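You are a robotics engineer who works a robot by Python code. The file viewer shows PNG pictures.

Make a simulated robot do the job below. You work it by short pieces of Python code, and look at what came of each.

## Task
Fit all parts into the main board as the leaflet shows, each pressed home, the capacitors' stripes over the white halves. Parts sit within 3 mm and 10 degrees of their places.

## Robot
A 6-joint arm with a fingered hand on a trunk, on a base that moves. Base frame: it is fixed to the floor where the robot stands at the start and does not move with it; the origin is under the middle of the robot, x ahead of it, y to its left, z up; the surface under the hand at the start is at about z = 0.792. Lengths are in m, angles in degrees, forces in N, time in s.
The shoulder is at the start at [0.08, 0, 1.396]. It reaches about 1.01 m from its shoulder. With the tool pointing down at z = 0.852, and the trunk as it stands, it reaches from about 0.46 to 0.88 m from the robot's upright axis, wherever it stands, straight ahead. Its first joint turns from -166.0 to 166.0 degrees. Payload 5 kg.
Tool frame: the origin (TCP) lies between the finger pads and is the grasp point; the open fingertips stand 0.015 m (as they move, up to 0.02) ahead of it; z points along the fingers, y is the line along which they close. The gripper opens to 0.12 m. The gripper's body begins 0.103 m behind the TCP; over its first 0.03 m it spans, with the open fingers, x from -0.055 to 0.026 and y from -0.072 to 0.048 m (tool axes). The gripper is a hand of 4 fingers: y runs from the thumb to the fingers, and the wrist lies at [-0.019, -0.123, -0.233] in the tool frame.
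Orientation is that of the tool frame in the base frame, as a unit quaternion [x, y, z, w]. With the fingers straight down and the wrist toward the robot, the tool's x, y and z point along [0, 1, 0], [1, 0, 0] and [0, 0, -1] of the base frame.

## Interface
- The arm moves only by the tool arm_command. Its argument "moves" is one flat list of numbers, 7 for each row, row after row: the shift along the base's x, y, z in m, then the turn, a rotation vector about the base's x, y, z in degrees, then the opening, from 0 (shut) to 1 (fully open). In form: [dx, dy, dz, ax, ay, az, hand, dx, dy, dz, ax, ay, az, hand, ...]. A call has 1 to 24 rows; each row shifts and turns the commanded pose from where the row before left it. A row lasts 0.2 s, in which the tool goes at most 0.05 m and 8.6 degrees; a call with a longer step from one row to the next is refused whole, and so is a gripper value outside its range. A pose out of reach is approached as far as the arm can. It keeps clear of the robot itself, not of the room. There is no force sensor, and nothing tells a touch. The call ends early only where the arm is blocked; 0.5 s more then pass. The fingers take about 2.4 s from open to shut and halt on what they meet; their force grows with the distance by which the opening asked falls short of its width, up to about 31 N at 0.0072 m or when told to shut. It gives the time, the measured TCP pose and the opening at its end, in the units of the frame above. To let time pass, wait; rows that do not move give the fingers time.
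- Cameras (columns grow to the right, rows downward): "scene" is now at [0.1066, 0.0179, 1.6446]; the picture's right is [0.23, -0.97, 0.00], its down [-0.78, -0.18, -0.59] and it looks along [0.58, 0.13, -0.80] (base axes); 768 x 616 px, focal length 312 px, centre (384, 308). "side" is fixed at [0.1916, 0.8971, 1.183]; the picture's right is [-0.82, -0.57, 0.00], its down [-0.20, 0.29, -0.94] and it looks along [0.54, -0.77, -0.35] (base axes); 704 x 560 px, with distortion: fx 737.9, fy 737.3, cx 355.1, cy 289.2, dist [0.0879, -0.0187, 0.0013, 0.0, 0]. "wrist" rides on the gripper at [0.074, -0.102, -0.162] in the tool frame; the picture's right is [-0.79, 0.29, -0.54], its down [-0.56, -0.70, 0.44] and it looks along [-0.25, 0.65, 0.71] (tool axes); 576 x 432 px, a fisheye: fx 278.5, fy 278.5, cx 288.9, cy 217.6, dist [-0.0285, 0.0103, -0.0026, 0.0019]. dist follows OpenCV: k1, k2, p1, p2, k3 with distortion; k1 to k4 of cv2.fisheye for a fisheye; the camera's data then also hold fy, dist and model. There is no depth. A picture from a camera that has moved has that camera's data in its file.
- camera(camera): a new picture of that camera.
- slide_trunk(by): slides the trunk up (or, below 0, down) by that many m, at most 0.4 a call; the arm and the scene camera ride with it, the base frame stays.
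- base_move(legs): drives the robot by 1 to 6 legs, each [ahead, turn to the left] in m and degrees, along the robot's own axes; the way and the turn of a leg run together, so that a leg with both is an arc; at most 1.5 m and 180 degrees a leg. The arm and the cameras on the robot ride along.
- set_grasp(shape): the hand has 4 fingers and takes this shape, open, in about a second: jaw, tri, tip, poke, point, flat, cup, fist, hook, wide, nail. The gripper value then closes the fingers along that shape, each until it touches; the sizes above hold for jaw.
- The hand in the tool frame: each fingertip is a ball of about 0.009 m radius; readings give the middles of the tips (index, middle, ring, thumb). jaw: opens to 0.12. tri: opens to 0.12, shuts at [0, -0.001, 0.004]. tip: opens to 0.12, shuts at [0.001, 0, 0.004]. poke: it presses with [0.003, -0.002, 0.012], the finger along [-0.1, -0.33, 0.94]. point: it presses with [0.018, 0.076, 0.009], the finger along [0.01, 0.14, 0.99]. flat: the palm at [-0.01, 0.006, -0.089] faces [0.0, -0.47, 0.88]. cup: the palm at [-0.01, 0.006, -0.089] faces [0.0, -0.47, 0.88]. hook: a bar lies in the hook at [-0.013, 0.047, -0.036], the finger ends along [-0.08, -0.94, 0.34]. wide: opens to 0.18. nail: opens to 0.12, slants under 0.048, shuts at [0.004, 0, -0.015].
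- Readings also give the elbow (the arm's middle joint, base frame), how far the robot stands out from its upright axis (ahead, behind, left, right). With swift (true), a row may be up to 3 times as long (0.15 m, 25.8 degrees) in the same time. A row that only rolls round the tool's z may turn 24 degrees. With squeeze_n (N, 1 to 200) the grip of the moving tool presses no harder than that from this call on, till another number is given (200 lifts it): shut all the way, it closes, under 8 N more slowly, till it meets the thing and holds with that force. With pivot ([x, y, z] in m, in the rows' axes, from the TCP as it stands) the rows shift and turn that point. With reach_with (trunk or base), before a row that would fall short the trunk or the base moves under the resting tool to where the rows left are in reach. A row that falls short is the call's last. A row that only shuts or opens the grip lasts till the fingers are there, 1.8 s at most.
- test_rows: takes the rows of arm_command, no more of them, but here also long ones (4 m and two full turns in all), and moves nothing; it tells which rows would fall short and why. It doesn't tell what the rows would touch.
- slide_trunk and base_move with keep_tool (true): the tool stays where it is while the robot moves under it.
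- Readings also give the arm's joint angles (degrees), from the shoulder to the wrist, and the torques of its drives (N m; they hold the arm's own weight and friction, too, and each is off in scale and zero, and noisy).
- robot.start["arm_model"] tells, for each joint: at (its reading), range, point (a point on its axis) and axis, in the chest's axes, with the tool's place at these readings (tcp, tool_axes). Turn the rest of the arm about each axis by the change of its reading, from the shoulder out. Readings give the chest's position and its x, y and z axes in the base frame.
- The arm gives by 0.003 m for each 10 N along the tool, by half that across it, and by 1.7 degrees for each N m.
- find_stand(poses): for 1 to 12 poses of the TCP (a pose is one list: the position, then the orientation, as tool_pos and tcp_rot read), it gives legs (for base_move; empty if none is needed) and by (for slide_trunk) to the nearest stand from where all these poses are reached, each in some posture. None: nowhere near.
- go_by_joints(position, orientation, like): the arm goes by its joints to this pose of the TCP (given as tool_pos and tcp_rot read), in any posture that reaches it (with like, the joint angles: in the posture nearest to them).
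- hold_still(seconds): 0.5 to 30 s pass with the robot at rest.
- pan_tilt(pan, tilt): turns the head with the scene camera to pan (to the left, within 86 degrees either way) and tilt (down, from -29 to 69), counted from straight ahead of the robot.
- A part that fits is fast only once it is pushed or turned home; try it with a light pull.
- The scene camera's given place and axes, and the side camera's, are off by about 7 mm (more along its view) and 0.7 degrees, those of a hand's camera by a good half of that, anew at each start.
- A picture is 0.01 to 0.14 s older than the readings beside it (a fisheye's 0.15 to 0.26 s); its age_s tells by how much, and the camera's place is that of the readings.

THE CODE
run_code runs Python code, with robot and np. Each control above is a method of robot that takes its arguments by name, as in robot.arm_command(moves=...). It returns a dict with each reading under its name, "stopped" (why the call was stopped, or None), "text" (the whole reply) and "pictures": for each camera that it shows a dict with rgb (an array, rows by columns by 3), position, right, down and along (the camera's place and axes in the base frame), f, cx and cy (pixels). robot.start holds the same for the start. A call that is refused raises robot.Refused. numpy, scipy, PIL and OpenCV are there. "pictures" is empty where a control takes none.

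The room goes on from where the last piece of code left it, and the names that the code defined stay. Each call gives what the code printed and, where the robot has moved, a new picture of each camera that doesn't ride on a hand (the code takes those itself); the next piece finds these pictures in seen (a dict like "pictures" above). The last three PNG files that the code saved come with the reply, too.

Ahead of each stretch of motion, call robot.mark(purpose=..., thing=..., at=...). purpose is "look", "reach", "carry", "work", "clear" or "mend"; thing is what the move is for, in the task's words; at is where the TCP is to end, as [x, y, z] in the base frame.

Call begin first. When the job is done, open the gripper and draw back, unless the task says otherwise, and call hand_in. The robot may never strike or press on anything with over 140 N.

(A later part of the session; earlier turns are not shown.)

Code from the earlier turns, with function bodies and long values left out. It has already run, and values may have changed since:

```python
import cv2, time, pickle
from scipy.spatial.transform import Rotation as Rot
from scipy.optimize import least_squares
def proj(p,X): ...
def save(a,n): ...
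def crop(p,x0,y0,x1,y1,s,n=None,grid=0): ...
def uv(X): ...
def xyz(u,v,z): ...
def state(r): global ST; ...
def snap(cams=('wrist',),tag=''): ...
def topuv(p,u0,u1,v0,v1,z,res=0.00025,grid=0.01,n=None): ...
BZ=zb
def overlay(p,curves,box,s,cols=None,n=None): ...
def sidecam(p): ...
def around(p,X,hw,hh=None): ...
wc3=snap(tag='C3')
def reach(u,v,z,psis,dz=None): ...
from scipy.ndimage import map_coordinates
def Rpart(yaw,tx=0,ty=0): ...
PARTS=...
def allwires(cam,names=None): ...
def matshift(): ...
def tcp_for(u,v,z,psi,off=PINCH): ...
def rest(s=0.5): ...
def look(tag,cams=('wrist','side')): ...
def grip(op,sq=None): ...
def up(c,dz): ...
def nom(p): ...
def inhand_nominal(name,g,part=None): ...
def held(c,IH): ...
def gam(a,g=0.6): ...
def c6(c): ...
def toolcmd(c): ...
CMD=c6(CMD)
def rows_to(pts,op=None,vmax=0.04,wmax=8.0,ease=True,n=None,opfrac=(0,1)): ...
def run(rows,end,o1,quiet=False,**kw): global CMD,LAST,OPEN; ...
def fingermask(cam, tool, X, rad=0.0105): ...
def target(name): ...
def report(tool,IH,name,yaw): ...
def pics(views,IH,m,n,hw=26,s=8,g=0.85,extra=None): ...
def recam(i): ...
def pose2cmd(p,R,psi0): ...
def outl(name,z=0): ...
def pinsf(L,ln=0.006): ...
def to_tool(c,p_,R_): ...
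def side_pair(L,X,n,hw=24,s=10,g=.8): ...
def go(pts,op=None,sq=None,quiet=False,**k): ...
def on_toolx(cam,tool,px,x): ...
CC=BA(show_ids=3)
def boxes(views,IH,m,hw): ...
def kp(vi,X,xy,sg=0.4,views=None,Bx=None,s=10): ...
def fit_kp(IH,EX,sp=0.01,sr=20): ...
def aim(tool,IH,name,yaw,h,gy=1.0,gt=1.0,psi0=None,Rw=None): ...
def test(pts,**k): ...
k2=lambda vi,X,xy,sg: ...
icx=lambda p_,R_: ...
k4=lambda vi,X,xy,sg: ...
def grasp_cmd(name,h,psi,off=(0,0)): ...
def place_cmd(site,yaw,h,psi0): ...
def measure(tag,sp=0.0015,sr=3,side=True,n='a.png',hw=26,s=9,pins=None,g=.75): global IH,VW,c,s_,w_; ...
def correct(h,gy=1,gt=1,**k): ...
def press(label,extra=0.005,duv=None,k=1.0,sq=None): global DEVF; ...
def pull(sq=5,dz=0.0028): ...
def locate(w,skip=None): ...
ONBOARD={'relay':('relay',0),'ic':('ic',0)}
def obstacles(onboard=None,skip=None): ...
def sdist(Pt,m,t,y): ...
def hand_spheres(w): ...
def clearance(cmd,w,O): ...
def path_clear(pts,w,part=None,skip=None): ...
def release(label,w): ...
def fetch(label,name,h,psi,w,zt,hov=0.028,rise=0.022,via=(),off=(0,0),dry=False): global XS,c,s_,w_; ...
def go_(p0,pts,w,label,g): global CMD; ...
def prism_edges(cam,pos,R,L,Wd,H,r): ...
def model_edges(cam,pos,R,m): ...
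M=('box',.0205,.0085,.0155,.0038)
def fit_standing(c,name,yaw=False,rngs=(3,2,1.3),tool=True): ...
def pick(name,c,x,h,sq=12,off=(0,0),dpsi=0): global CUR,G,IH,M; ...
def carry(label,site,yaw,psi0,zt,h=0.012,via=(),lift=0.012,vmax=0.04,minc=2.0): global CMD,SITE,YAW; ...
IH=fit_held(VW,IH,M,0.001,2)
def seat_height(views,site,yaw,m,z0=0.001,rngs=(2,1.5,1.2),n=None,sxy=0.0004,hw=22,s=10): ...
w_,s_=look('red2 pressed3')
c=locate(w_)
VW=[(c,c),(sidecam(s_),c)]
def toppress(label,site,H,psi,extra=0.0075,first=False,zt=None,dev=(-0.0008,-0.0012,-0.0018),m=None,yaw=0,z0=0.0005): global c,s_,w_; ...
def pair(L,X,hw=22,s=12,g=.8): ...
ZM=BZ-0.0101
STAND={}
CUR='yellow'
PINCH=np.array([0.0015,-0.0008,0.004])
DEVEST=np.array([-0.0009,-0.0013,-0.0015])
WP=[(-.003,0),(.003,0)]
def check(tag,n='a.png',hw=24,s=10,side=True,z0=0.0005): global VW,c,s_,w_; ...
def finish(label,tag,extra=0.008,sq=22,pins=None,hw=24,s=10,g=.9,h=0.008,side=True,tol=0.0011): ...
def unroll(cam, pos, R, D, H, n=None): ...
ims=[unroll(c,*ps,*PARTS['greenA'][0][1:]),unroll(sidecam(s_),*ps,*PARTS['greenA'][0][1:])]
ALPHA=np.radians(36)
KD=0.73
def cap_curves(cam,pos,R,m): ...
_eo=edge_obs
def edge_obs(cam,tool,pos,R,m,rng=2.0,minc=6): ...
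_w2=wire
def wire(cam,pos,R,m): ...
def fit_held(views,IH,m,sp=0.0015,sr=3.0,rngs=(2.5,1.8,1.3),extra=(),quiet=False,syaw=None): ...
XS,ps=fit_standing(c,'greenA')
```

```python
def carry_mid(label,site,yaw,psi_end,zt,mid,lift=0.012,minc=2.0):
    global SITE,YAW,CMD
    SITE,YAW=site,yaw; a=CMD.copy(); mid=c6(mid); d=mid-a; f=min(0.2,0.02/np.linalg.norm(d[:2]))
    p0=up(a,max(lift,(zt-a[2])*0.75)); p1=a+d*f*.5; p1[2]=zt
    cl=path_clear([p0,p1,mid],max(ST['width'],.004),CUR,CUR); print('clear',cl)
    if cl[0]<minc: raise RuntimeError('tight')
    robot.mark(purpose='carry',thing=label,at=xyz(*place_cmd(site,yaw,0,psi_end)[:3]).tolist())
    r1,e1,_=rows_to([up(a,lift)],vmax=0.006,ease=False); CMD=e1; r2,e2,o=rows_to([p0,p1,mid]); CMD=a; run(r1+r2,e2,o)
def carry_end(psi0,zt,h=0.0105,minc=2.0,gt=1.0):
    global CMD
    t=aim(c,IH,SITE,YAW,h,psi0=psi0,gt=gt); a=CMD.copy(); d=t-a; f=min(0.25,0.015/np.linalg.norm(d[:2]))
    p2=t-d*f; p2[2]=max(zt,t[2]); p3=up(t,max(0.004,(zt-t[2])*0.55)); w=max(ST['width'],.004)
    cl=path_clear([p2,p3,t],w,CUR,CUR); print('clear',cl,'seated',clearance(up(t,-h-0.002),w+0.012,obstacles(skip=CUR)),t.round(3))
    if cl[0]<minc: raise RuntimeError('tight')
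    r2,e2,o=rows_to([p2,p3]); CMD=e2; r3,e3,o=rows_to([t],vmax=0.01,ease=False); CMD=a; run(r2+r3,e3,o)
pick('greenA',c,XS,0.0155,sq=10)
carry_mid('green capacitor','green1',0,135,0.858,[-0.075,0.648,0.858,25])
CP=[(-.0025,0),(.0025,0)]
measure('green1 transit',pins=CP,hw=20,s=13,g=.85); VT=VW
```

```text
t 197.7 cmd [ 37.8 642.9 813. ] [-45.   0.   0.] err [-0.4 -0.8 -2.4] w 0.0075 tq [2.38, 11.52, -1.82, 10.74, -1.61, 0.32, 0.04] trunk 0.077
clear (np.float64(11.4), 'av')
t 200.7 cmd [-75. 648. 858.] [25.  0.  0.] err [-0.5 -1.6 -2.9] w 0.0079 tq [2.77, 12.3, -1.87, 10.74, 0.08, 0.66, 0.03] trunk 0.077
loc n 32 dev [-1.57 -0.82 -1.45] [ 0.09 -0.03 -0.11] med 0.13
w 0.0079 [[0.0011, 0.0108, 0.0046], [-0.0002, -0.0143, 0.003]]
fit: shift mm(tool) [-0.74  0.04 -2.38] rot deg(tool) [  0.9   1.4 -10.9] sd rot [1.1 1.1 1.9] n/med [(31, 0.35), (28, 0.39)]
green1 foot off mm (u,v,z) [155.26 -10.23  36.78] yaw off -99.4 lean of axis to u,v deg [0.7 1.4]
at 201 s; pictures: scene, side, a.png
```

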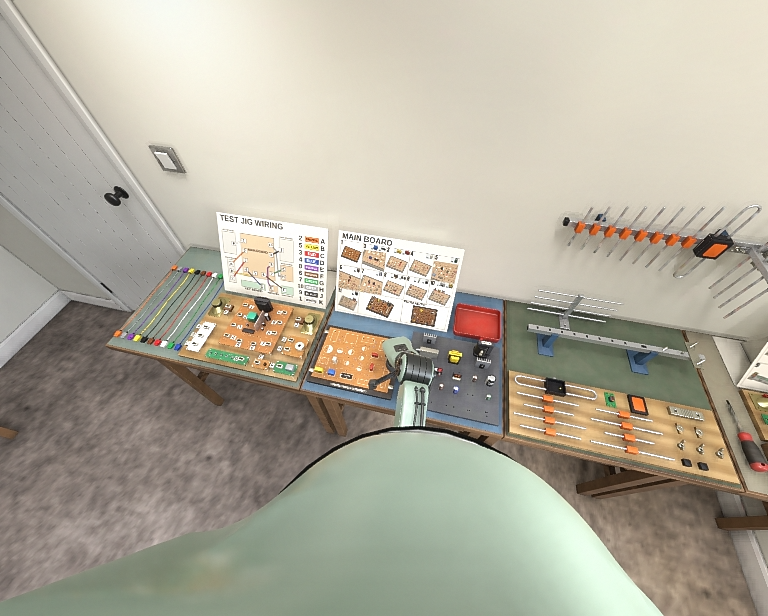

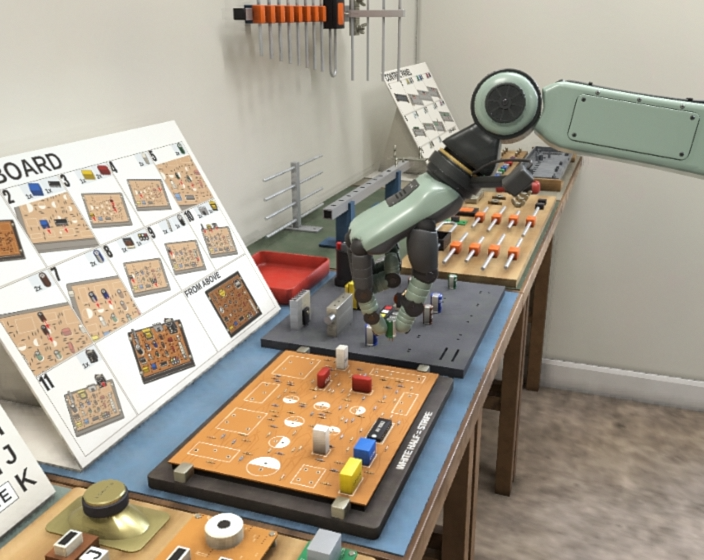

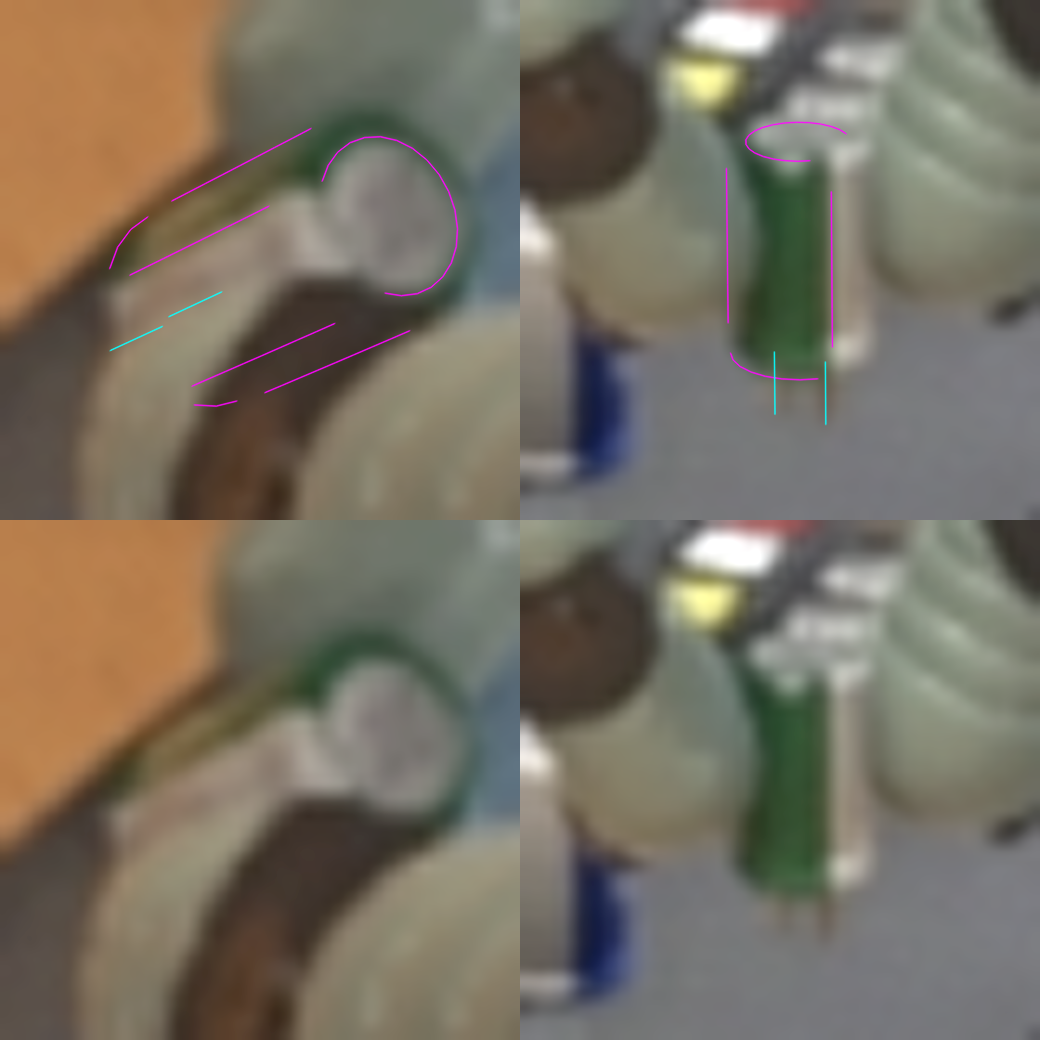

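```python
p_,R_=held(c,IH)
save(np.vstack([unroll(cm,p_,R_,M[1],M[2]) for cm,t in VW]),'a.png')
pics(VW,IH,M,'b.png',hw=22,s=12,pins=None) if False else pics(VW,IH,M,'b.png',hw=22,s=12,extra=pinsf(CP))
```

```text
at 201 s; pictures: a.png, b.png
```

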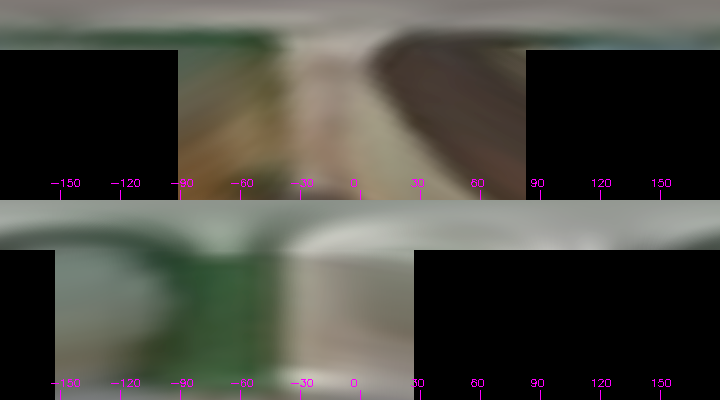

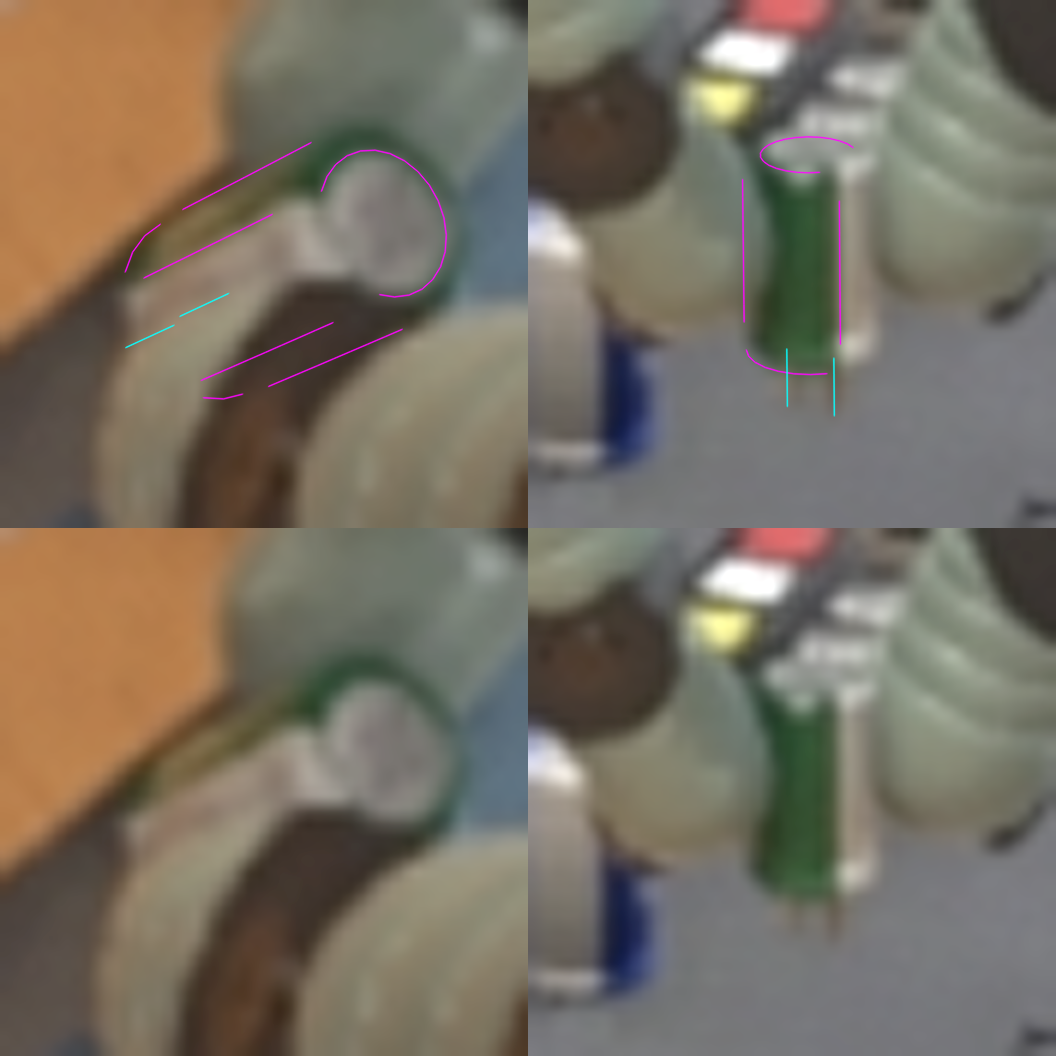

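```python
IH=(IH[0],IH[1]@Rot.from_euler('z',-6,degrees=True).as_matrix())
t=aim(c,IH,SITE,YAW,0.0105,psi0=135); print(t)
print(reach(t[0],t[1],t[2],[t[3]]))
carry_end(psi0=135,zt=0.858)
IH0=IH
measure('green1 hover',sp=0.0007,sr=1.0,side=False,pins=CP,hw=22,s=12)
save(np.hstack([topuv(c,-.27,-.20,.62,.69,BZ,res=0.00015),topuv(sidecam(s_),-.27,-.20,.62,.69,BZ,res=0.00015)]),'b.png')
pics(VW,IH,M,'a.png',hw=22,s=12,extra=pinsf(CP))
```

```text
[ -0.23176908   0.65695225   0.83175531 130.36799333   0.17910764
   1.66565074]
[(np.float64(130.36799332930292), np.float64(0.0), [-17.0, 30.0, 53.0, 34.0, -97.0, -113.0])]
clear (np.float64(12.3), 'whiteB') seated (np.float64(0.006431689405664463), 'whiteB') [ -0.232   0.657   0.832 130.368   0.179   1.666]
t 205.1 cmd [-231.8  657.   831.8] [130.4   0.2   1.7] err [-1.1 -1.3 -1.7] w 0.0078 tq [2.62, 24.33, -1.91, 8.94, 0.7, -1.03, 0.02] trunk 0.077
loc n 21 dev [-0.8  -0.9  -1.78] [-0.04 -0.07  0.07] med 0.09
w 0.0078 [[0.0022, 0.011, 0.0046], [-0.0002, -0.0143, 0.003]]
fit: shift mm(tool) [ 0.18 -0.38  0.55] rot deg(tool) [ 0.3 -0.1  0.1] sd rot [0.9 0.8 1.7] n/med [(28, 0.23)]
green1 foot off mm (u,v,z) [1.21 0.06 9.6 ] yaw off 0.0 lean of axis to u,v deg [-0.2 -0.1]
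at 206 s; pictures: scene, side, b.png, a.png
```

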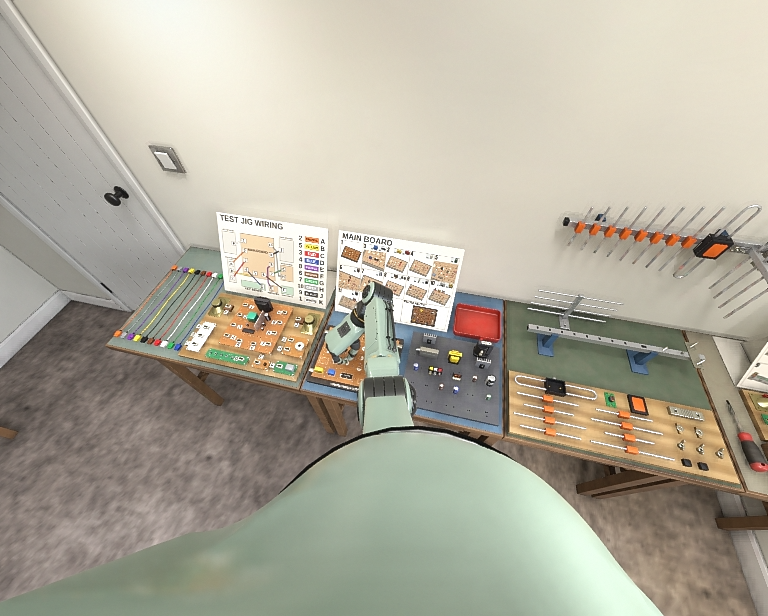

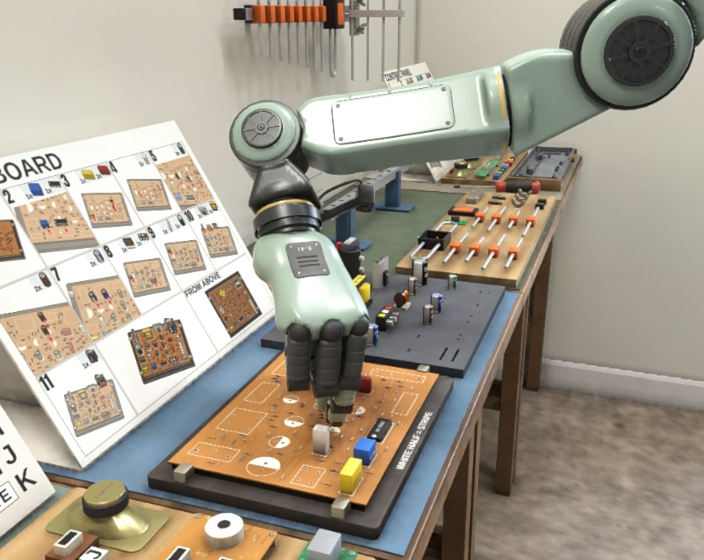

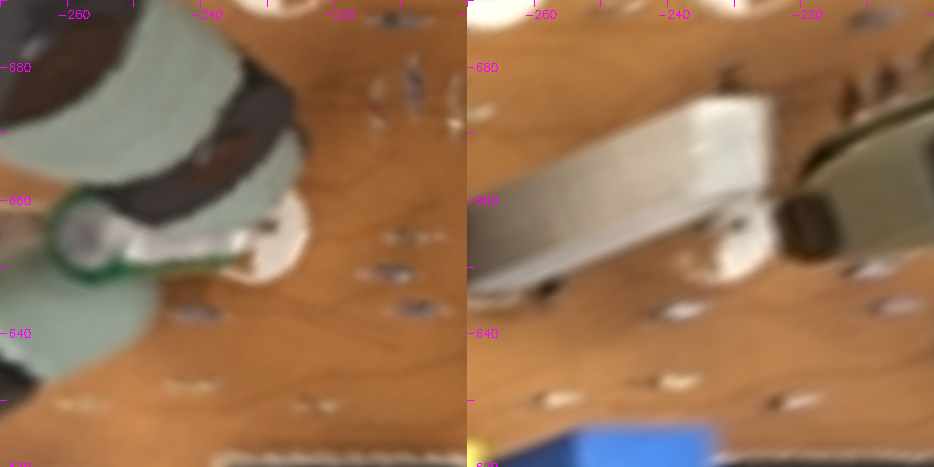

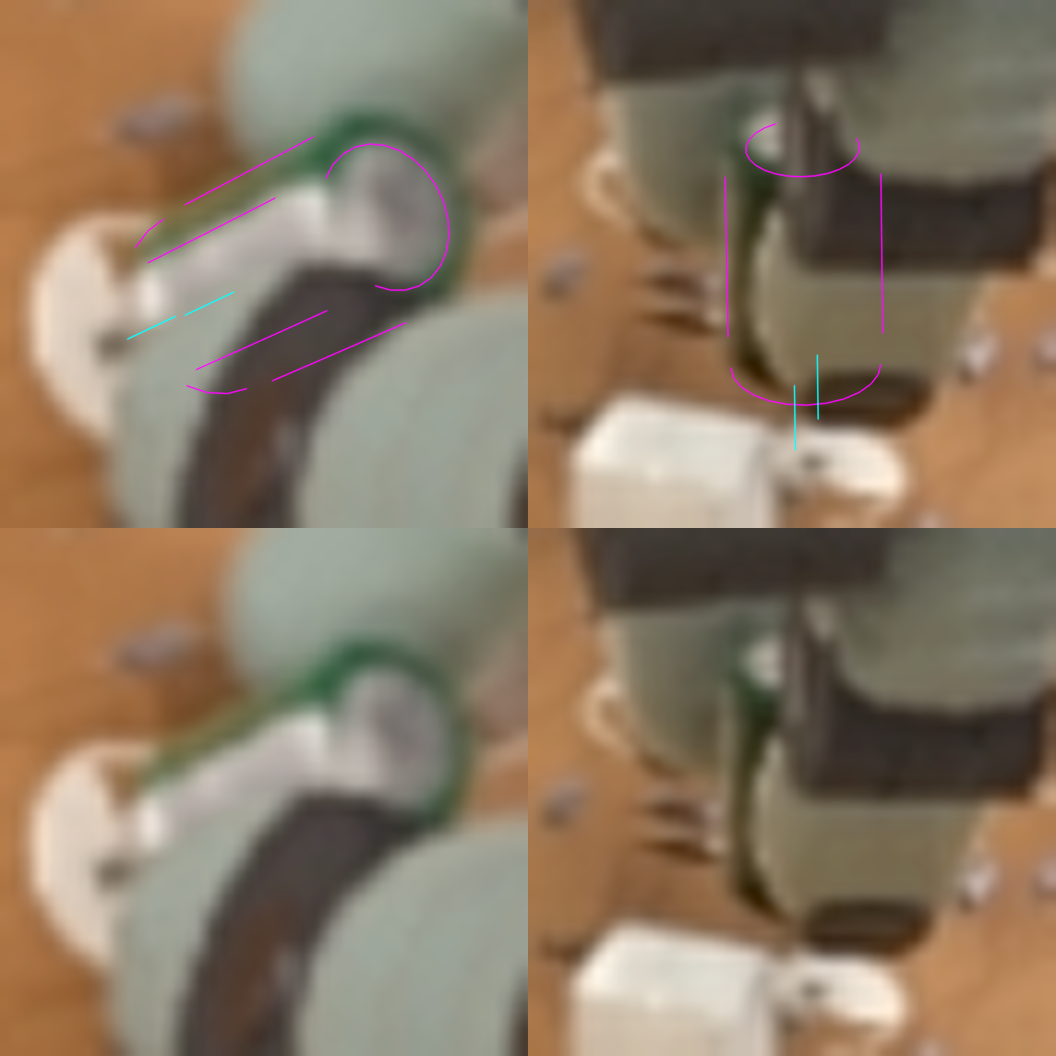

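```python
print(IH0[0]*1e3,IH[0]*1e3)
for vs in (VT[:1],VT[1:],VT,VW[:1],VT+VW[:1],VT[1:]+VW[:1]):
    I=fit_held(vs,IH0,M,0.001,1.0); print((I[0]*1e3).round(2)); report(c,I,SITE,YAW)
I=fit_held(VT+VW[:1],IH0,M,0.001,1.0)
pics(VT+VW[:1],I,M,'a.png',hw=20,s=11,extra=pinsf(CP))
```

```text
[ 1.06841593 -1.02265424 17.11351209] [ 1.22415095 -1.48201627 17.66726547]
fit: shift mm(tool) [-0.14 -0.27  0.43] rot deg(tool) [ 0.3  0.4 -3.3] sd rot [0.9 0.8 1.7] n/med [(28, 0.21)]
[ 1.01 -1.4  17.54]
green1 foot off mm (u,v,z) [1.01 0.17 9.74] yaw off 3.5 lean of axis to u,v deg [-0.5  0.1]
fit: shift mm(tool) [-0.04 -0.48 -0.23] rot deg(tool) [ 0.2 -0.7 -0.3] sd rot [0.8 1.  2. ] n/med [(31, 0.21)]
[ 0.85 -1.55 16.89]
green1 foot off mm (u,v,z) [ 1.04  0.39 10.39] yaw off 0.5 lean of axis to u,v deg [ 0.3 -0.6]
fit: shift mm(tool) [-0.2  -0.44  0.17] rot deg(tool) [ 0.4 -0.7 -1.1] sd rot [0.7 0.7 1.5] n/med [(26, 0.14), (30, 0.34)]
[ 0.7  -1.56 17.29]
green1 foot off mm (u,v,z) [0.94 0.51 9.99] yaw off 1.3 lean of axis to u,v deg [ 0.1 -0.7]
fit: shift mm(tool) [ 0.11 -0.25  0.78] rot deg(tool) [ 0.4 -0.2 -0. ] sd rot [0.9 0.8 1.7] n/med [(28, 0.25)]
[ 1.14 -1.36 17.89]
green1 foot off mm (u,v,z) [1.06 0.05 9.38] yaw off 0.2 lean of axis to u,v deg [-0.2 -0.2]
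fit: shift mm(tool) [ 0.08 -0.38  0.28] rot deg(tool) [ 0.4  0.1 -1.6] sd rot [0.7 0.7 1.2] n/med [(30, 0.35), (31, 0.39), (31, 0.29)]
[ 1.18 -1.5  17.39]
green1 foot off mm (u,v,z) [1.2  0.11 9.87] yaw off 1.7 lean of axis to u,v deg [-0.4 -0.1]
fit: shift mm(tool) [ 0.31 -0.56  0.17] rot deg(tool) [ 0.2 -0.8  0.6] sd rot [0.7 0.7 1.4] n/med [(32, 0.35), (30, 0.17)]
[ 1.17 -1.63 17.29]
green1 foot off mm (u,v,z) [1.3  0.2  9.98] yaw off -0.4 lean of axis to u,v deg [ 0.4 -0.6]
fit: shift mm(tool) [ 0.08 -0.38  0.28] rot deg(tool) [ 0.4  0.1 -1.6] sd rot [0.7 0.7 1.2] n/med [(30, 0.35), (31, 0.39), (31, 0.29)]
at 206 s; pictures: a.png
```

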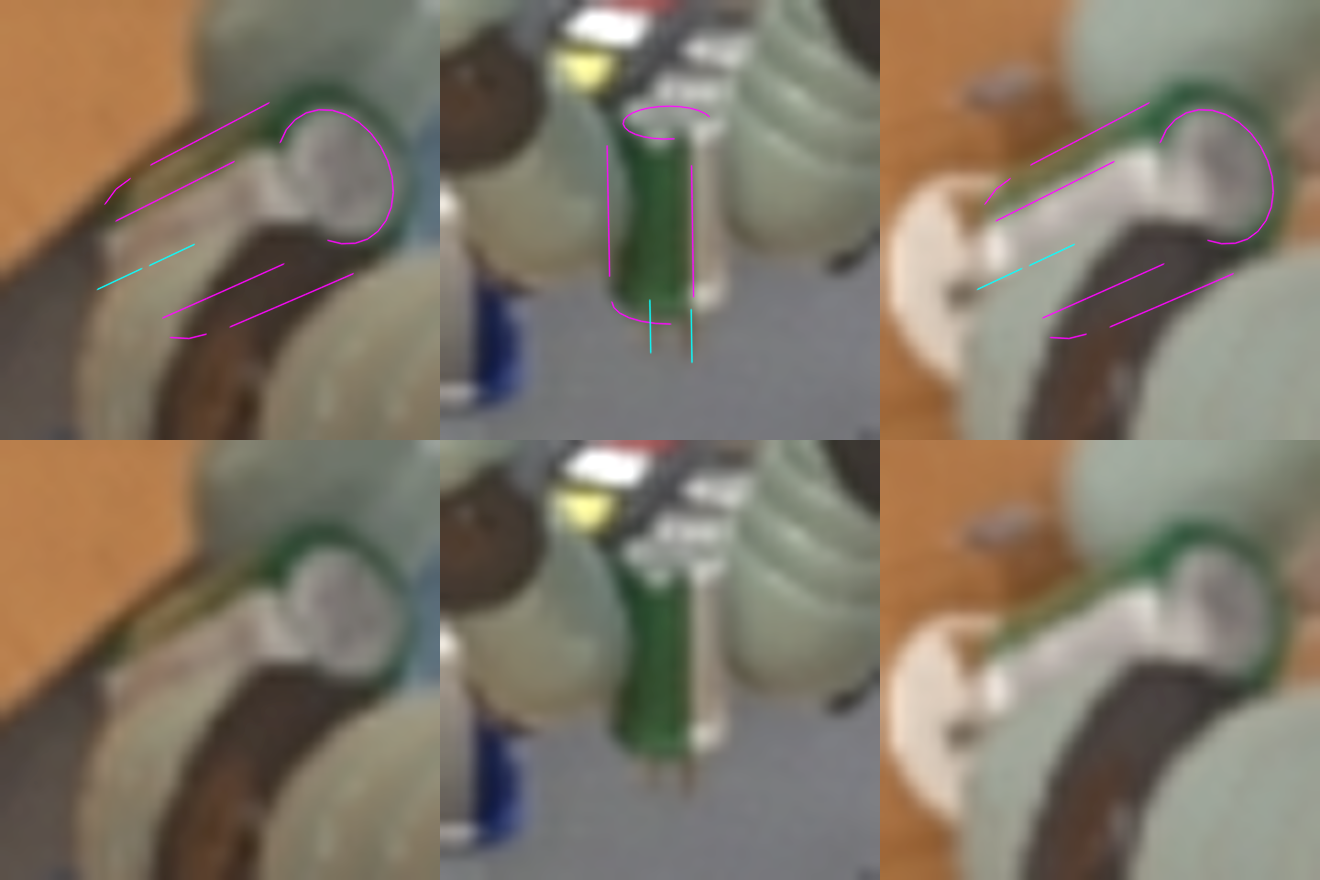

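```python
IH=(np.array([.00108,-.0015,.0173]),I[1])
report(c,IH,SITE,YAW)
def finish2(label,tag,extra=0.008,sq=22,pins=None,hw=24,s=10,g=.9,h=0.008,tol=0.0011,sp=0.0003,sr=0.7,side=False):
    correct(h)
    d,yw,ln=measure(tag+' low',sp=sp,sr=sr,pins=pins,hw=hw,s=s,g=g,n='a.png',side=side)
    if np.abs(d[:2]).max()>tol or np.abs(ln).max()>3 : print('NOT PRESSED'); return
    press(label,extra=extra,k=0.7,sq=sq)
    x=check(tag+' pressed',n='b.png',hw=hw,s=s,side=side)
    if uv(held(c,IH)[0]-target(SITE))[2]>0.0012: print('NOT DOWN'); return
    pull(); check(tag+' pulled',n='c.png',hw=hw,s=s,side=side)
finish2('green capacitor','green1',pins=CP,hw=20,s=13)
```

```text
green1 foot off mm (u,v,z) [1.14 0.18 9.97] yaw off 1.7 lean of axis to u,v deg [-0.4 -0.1]
t 206.5 cmd [-232.8  656.8  829.8] [128.6   0.2   2.1] err [ 0.3 -0.9 -1.3] w 0.0078 tq [1.96, 24.26, -1.8, 8.62, 0.59, -1.06, 0.11] trunk 0.077
loc n 20 dev [-0.76 -0.58 -1.78] [ 0.04 -0.05  0.11] med 0.1
w 0.0078 [[0.0022, 0.011, 0.0046], [-0.0002, -0.0143, 0.003]]
fit: shift mm(tool) [ 0.29 -0.03  0.21] rot deg(tool) [ 0.2 -0.3  0.8] sd rot [0.7 0.6 1.4] n/med [(30, 0.21)]
green1 foot off mm (u,v,z) [0.22 0.23 7.79] yaw off -0.7 lean of axis to u,v deg [ 0.1 -0.4]
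t 208.5 cmd [-232.9  656.7  814. ] [128.6   0.2   2.1] err [-0.   0.   4.9] w 0.0064 tq [1.88, 17.91, -1.77, 5.12, -0.62, -0.16, -0.15] trunk 0.077
loc n 19 dev [-0.7  -0.23  4.78] [0.16 0.05 0.06] med 0.09
w 0.0064 load N ~ 21.8 tool over board 16.1 foot if unmoved [ 0.1  0.4 -1.4]
green1 seat mm [-0.01  0.1   0.26] [32]
t 210.8 cmd [-232.9  656.7  824. ] [128.6   0.2   2.1] err [-1.3 -1.9 -3.2] w 0.0053 tq [2.23, 25.47, -1.82, 9.65, 1.24, -1.39, 0.2] trunk 0.077
loc n 17 dev [-0.84 -1.08 -2.7 ] [ 0.05 -0.05  0.15] med 0.1
w 0.0046 load N ~ -3.1 tool over board 18.6 foot if unmoved [-0.  -0.4  1. ]
green1 seat mm [-0.   -0.31 -0.45] [32]
at 211 s; pictures: scene, side, a.png, b.png, c.png
```

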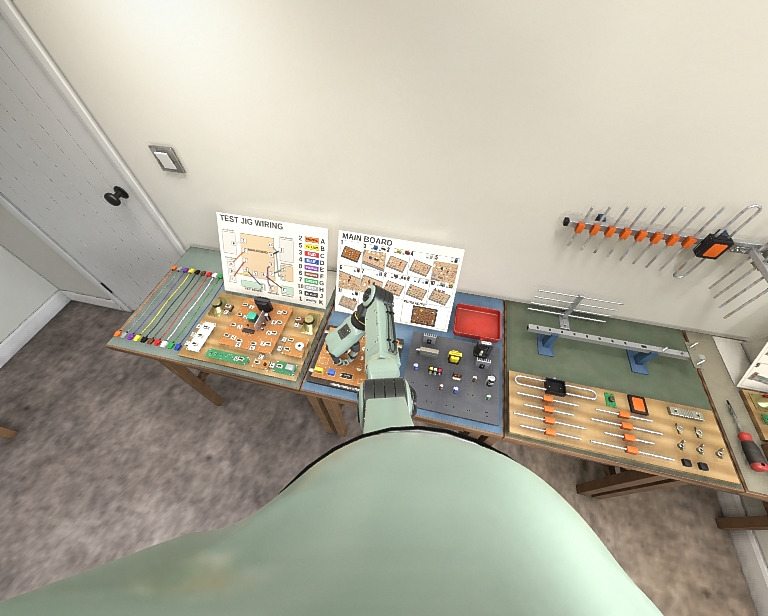

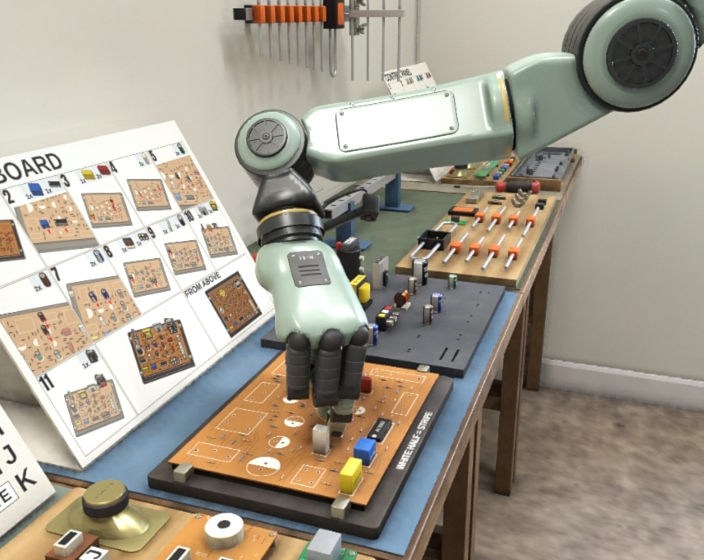

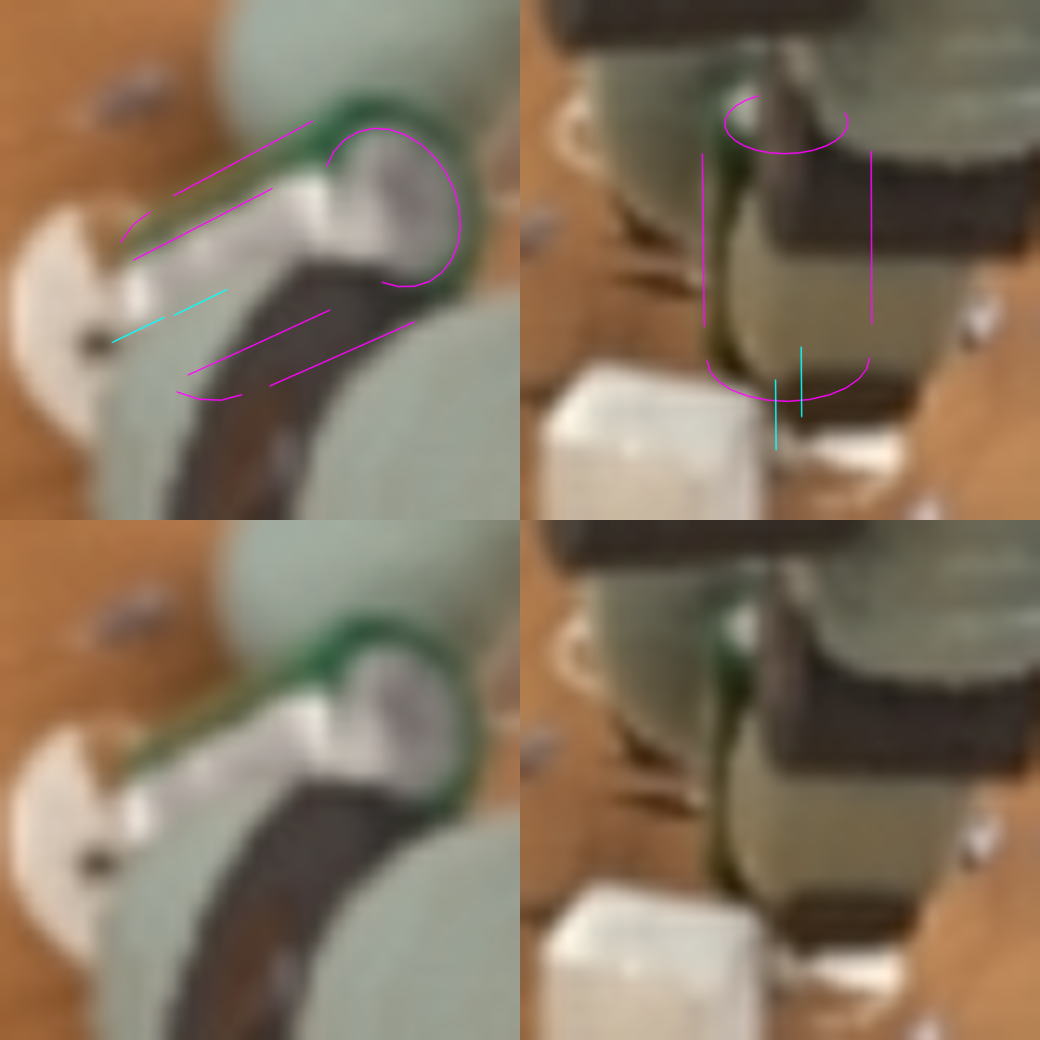

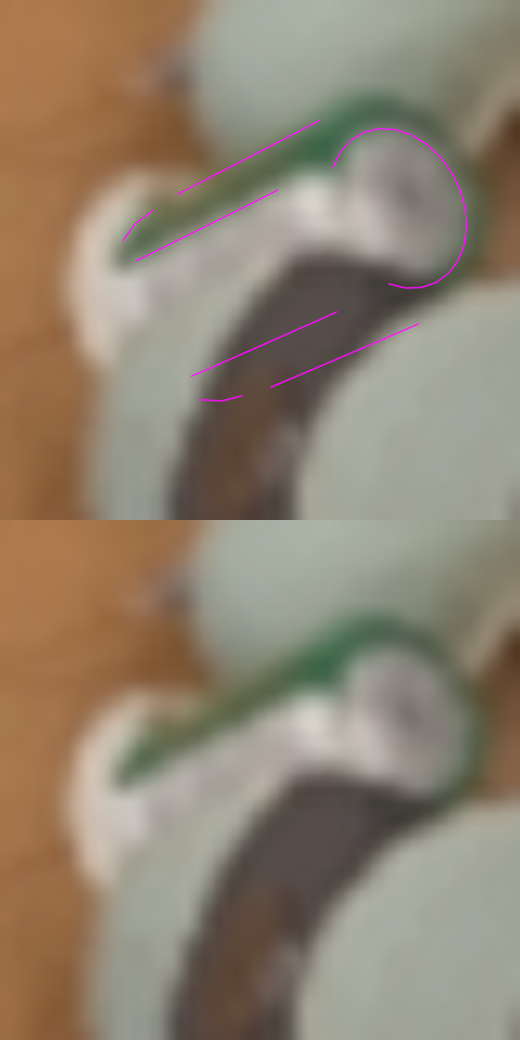

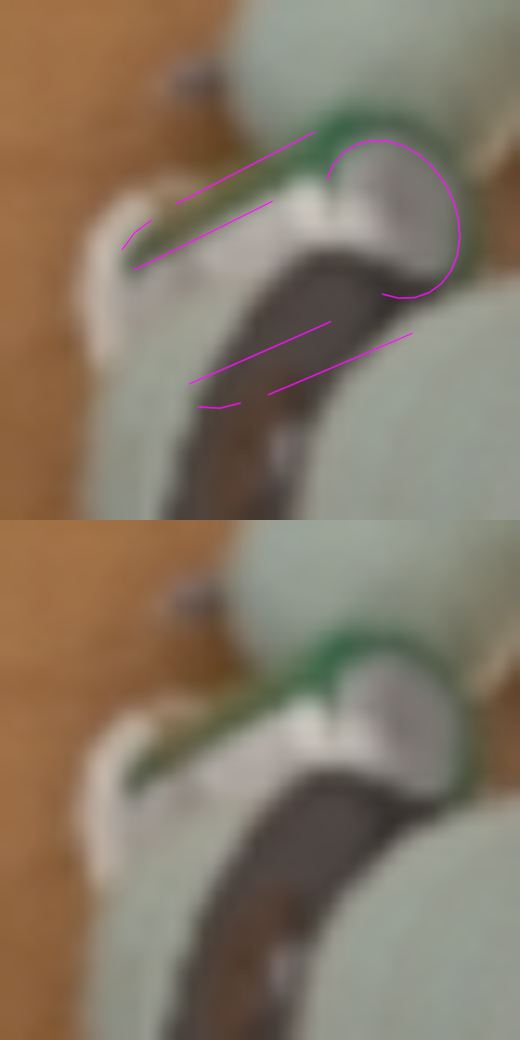

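```python
print(ST['fingertips'])
def scan(name,site,yaw,ob,h,psis,dw=0.010):
    m,u,v,y=PARTS[name]; D=m[1] if m[0]=='cyl' else m[2]; t=uv(target(site))
    for psi in psis:
        g=grasp_cmd(name,h,psi); g[:3]+=DEVEST
        for rot in sorted({(yaw-y)%360,(yaw-y)%360-360},key=abs):
            pp=psi+rot
            if abs(pp)>160 or pp<-100: continue
            p=c6(tcp_for(t[0],t[1],BZ+h,pp,PINCH))
            c1=min(clearance(g,w,obstacles(ob,name)) for w in(D-.004,D+dw+.002)); c2=min(clearance(p,w,obstacles(ob,name)) for w in(D-.004,D+dw))
            print(name,site,psi,pp,'pick',round(c1[0]*1e3,1),c1[1],'place',round(c2[0]*1e3,1),c2[1],'reach',reach(*g[:3],[psi])[0][1],reach(*p[:3],[pp])[0][1])
ob=dict(ONBOARD); ob['greenA']=('green1',0)
scan('greenB','green2',270,ob,0.016,range(-75,31,15))
print('release clear',[clearance(up(CMD,dz)+np.r_[DEVEST,0,0,0],w,obstacles(skip='greenA')) for w,dz in((0.018,0),(0.022,0),(0.022,.02))])
```

```text
[[0.0017, 0.0118, 0.0059], [-0.0103, -0.0027, -0.0687], [-0.0326, -0.004, -0.0769], [0.0009, -0.0147, 0.0042]]
greenB green2 -75 15 pick 26.6 big place 16.0 ic reach 0.0 0.0
greenB green2 -60 30 pick 19.4 big place 18.9 greenA reach 0.0 0.0
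greenB green2 -45 45 pick 10.7 big place 11.7 greenA reach 0.0 0.0
greenB green2 -30 60 pick 1.9 big place 6.1 greenA reach 0.0 0.0
greenB green2 -15 75 pick -4.6 big place 3.7 greenA reach 0.0 0.0
greenB green2 0 90 pick -5.3 big place 4.8 redB reach 0.0 0.0
greenB green2 15 105 pick 0.3 big place 5.9 redB reach 0.0 0.0
greenB green2 30 120 pick 8.8 big place 8.3 redB reach 0.0 0.0
release clear [(np.float64(0.005503588660626871), 'whiteB'), (np.float64(0.005179344880223863), 'whiteB'), (np.float64(0.010695834766269069), 'whiteB')]
at 211 s; pictures: none, as the robot has not moved
```

```python
fetch('green capacitor','greenB',0.0165,-45,0.024,0.868,dry=True)
release('green capacitor',0.017)
ps=fetch('green capacitor','greenB',0.0165,-45,0.024,0.868)
def showstand(ps,name,n='a.png',hw=26,s=10):
    m=PARTS[name][0]; H=m[3] if m[0]=='box' else m[2]; cols=[]
    for cm in (c,sidecam(s_)):
        bx=around(cm,ps[0]+[0,0,H*.4],hw); cols.append(np.vstack([gam(overlay(cm,wire(cm,ps[0],ps[1],m),bx,s),.75),gam(crop(cm,*bx,s),.75)]))
    save(np.hstack(cols),n)
showstand(ps,'greenB')
x=seat_height([(sidecam(s_),None)],'green1',0,PARTS['greenA'][0],n='b.png')
```

```text
clear (np.float64(5.0), 'whiteB') at grasp (np.float64(0.010407252321259688), 'big')
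clear (np.float64(5.0), 'whiteB') at grasp (np.float64(0.010407252321259688), 'big')
t 218.9 cmd [229.2 643.5 842.6] [-45.   0.   0.] err [-3.2 -1.9 -1.1] w 0.02 tq [1.87, 12.92, -1.77, 11.23, -1.06, 0.78, 0.05] trunk 0.077
no board
greenB stands off by mm [-0.84 -1.13] n 53
w 0.02
green1 seat mm [ 0.03 -0.07  0.78] [42]
at 219 s; pictures: scene, side, a.png, b.png
```

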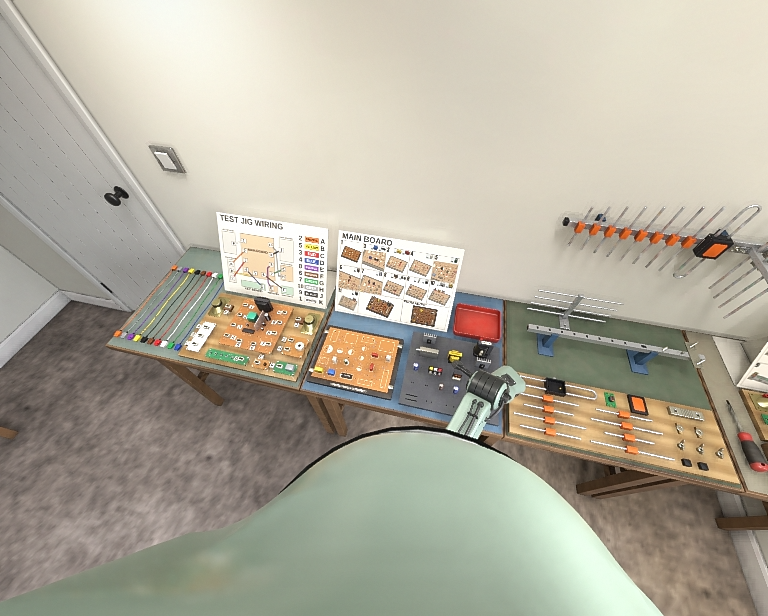

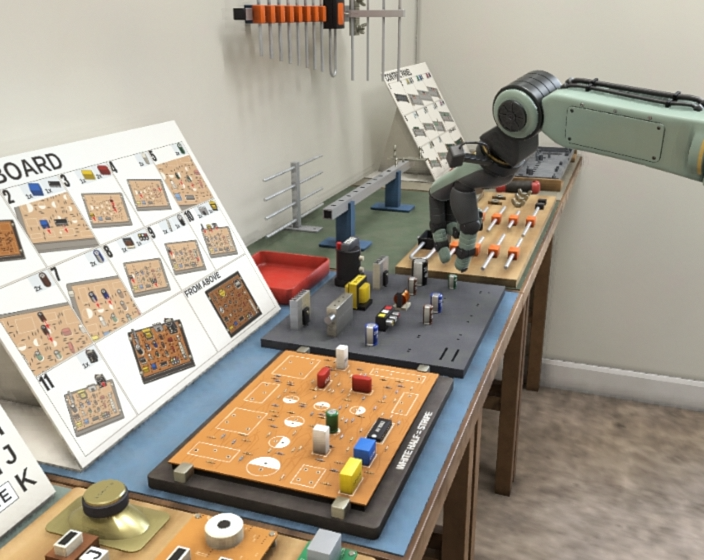

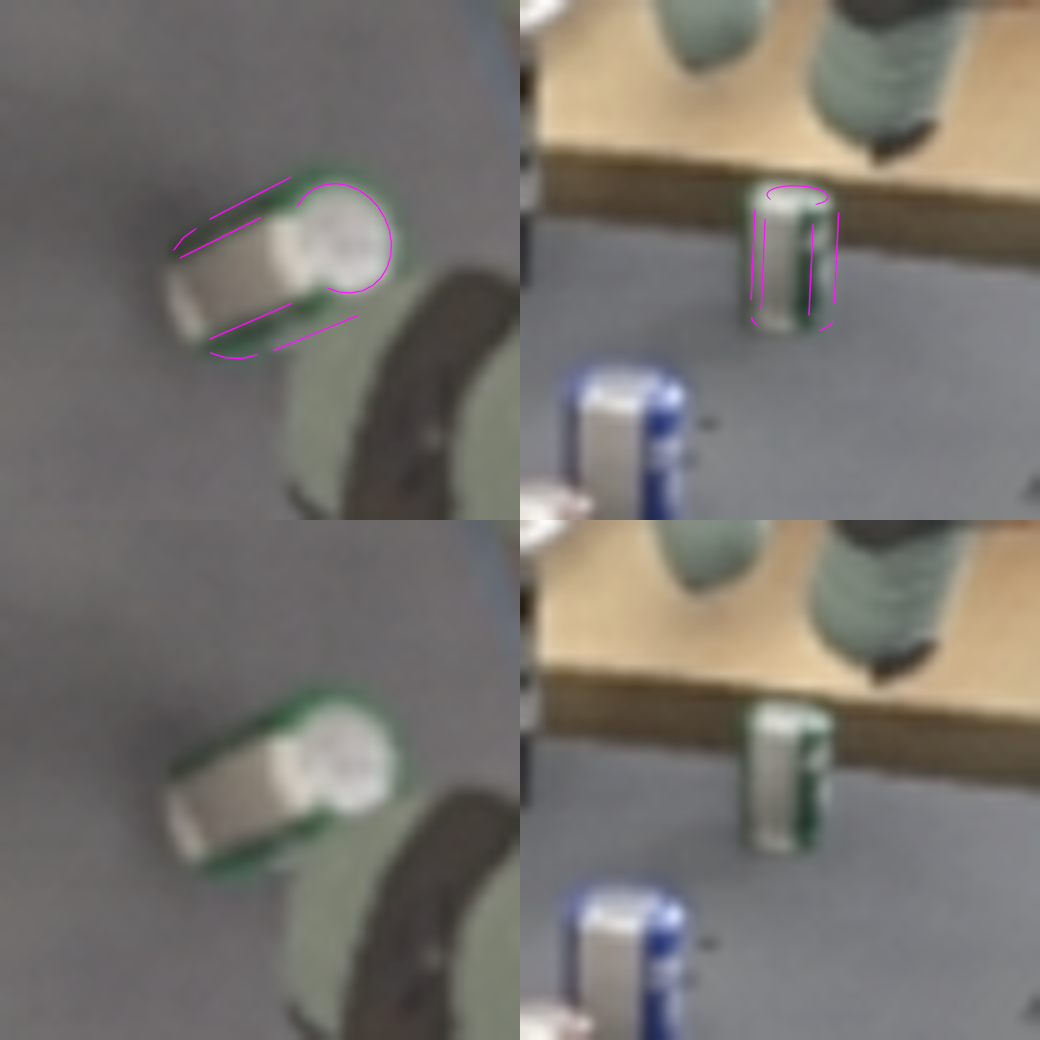

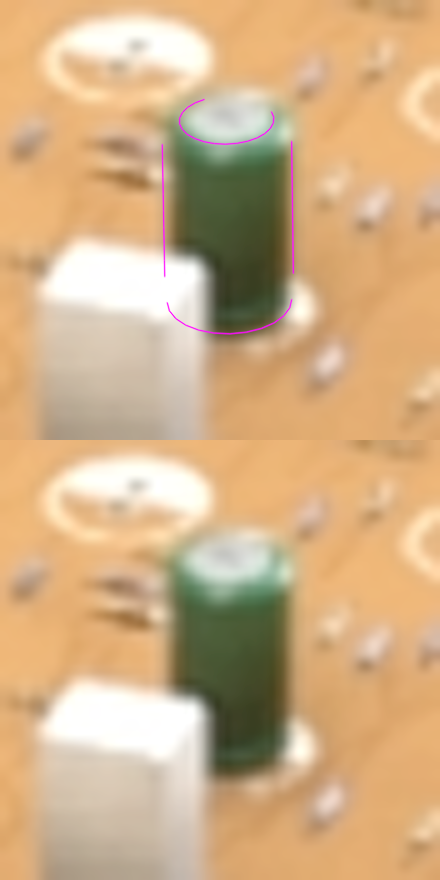

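```python
print('dev now',((uv(np.array(ST['tool_pos']))-CMD[:3])*1e3).round(1),((uv(c['tp'])-CMD[:3])*1e3).round(1))
def descend(name,c,x,h,off=(0,0),dpsi=0):
    global G,IH,M,CUR
    M,u,v,y=PARTS[name]; CUR=name; u+=x[0]; v+=x[1]
    dev=uv(c['tp'])-CMD[:3]
    G=c6(tcp_for(u+off[0],v+off[1],ZM+h,CMD[3]+dpsi,PINCH)); tp,tR=toolcmd(G); IH=(tR.T@(xyz(u,v,ZM+STAND.get(name,0))-tp),tR.T@Rpart(y+x[2])); G[:3]-=dev
    dz=CMD[2]-G[2]
    go([up(G,dz*0.55),G],vmax=0.012)
descend('greenB',c,XS,0.0165)
w_=snap(('wrist',),'pre'); c=locate(w_); print(IH[0]*1e3,ST['fingertips'],((uv(np.array(ST['tool_pos']))-CMD[:3])*1e3).round(1))
I=fit_held([(c,c)],IH,M,0.001,0.3); print(I[0]*1e3)
pics([(c,c)],I,M,'a.png',hw=30,s=9)
```

```text
dev now [-3.  -1.9 -1.4] [-2.3 -1.4 -1.1]
t 220.5 cmd [229.8 642.4 814.1] [-45.   0.   0.] err [-2.  -1.1 -1.8] w 0.02 tq [2.04, 13.37, -1.77, 10.84, -1.05, 0.89, 0.09] trunk 0.077
no board
[ 1.5 -0.8 20.5] [[0.0013, 0.0215, 0.0049], [-0.0108, -0.0042, -0.0542], [-0.033, -0.0075, -0.066], [-0.0006, -0.0225, 0.0035]] [-2.  -1.1 -1.8]
fit: shift mm(tool) [-0.59  0.05  1.31] rot deg(tool) [-0.   0.1 -0.1] sd rot [0.3 0.3 0.8] n/med [(57, 0.25)]
[ 0.93208511 -0.74051038 21.81296119]
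at 220 s; pictures: scene, side, a.png
```

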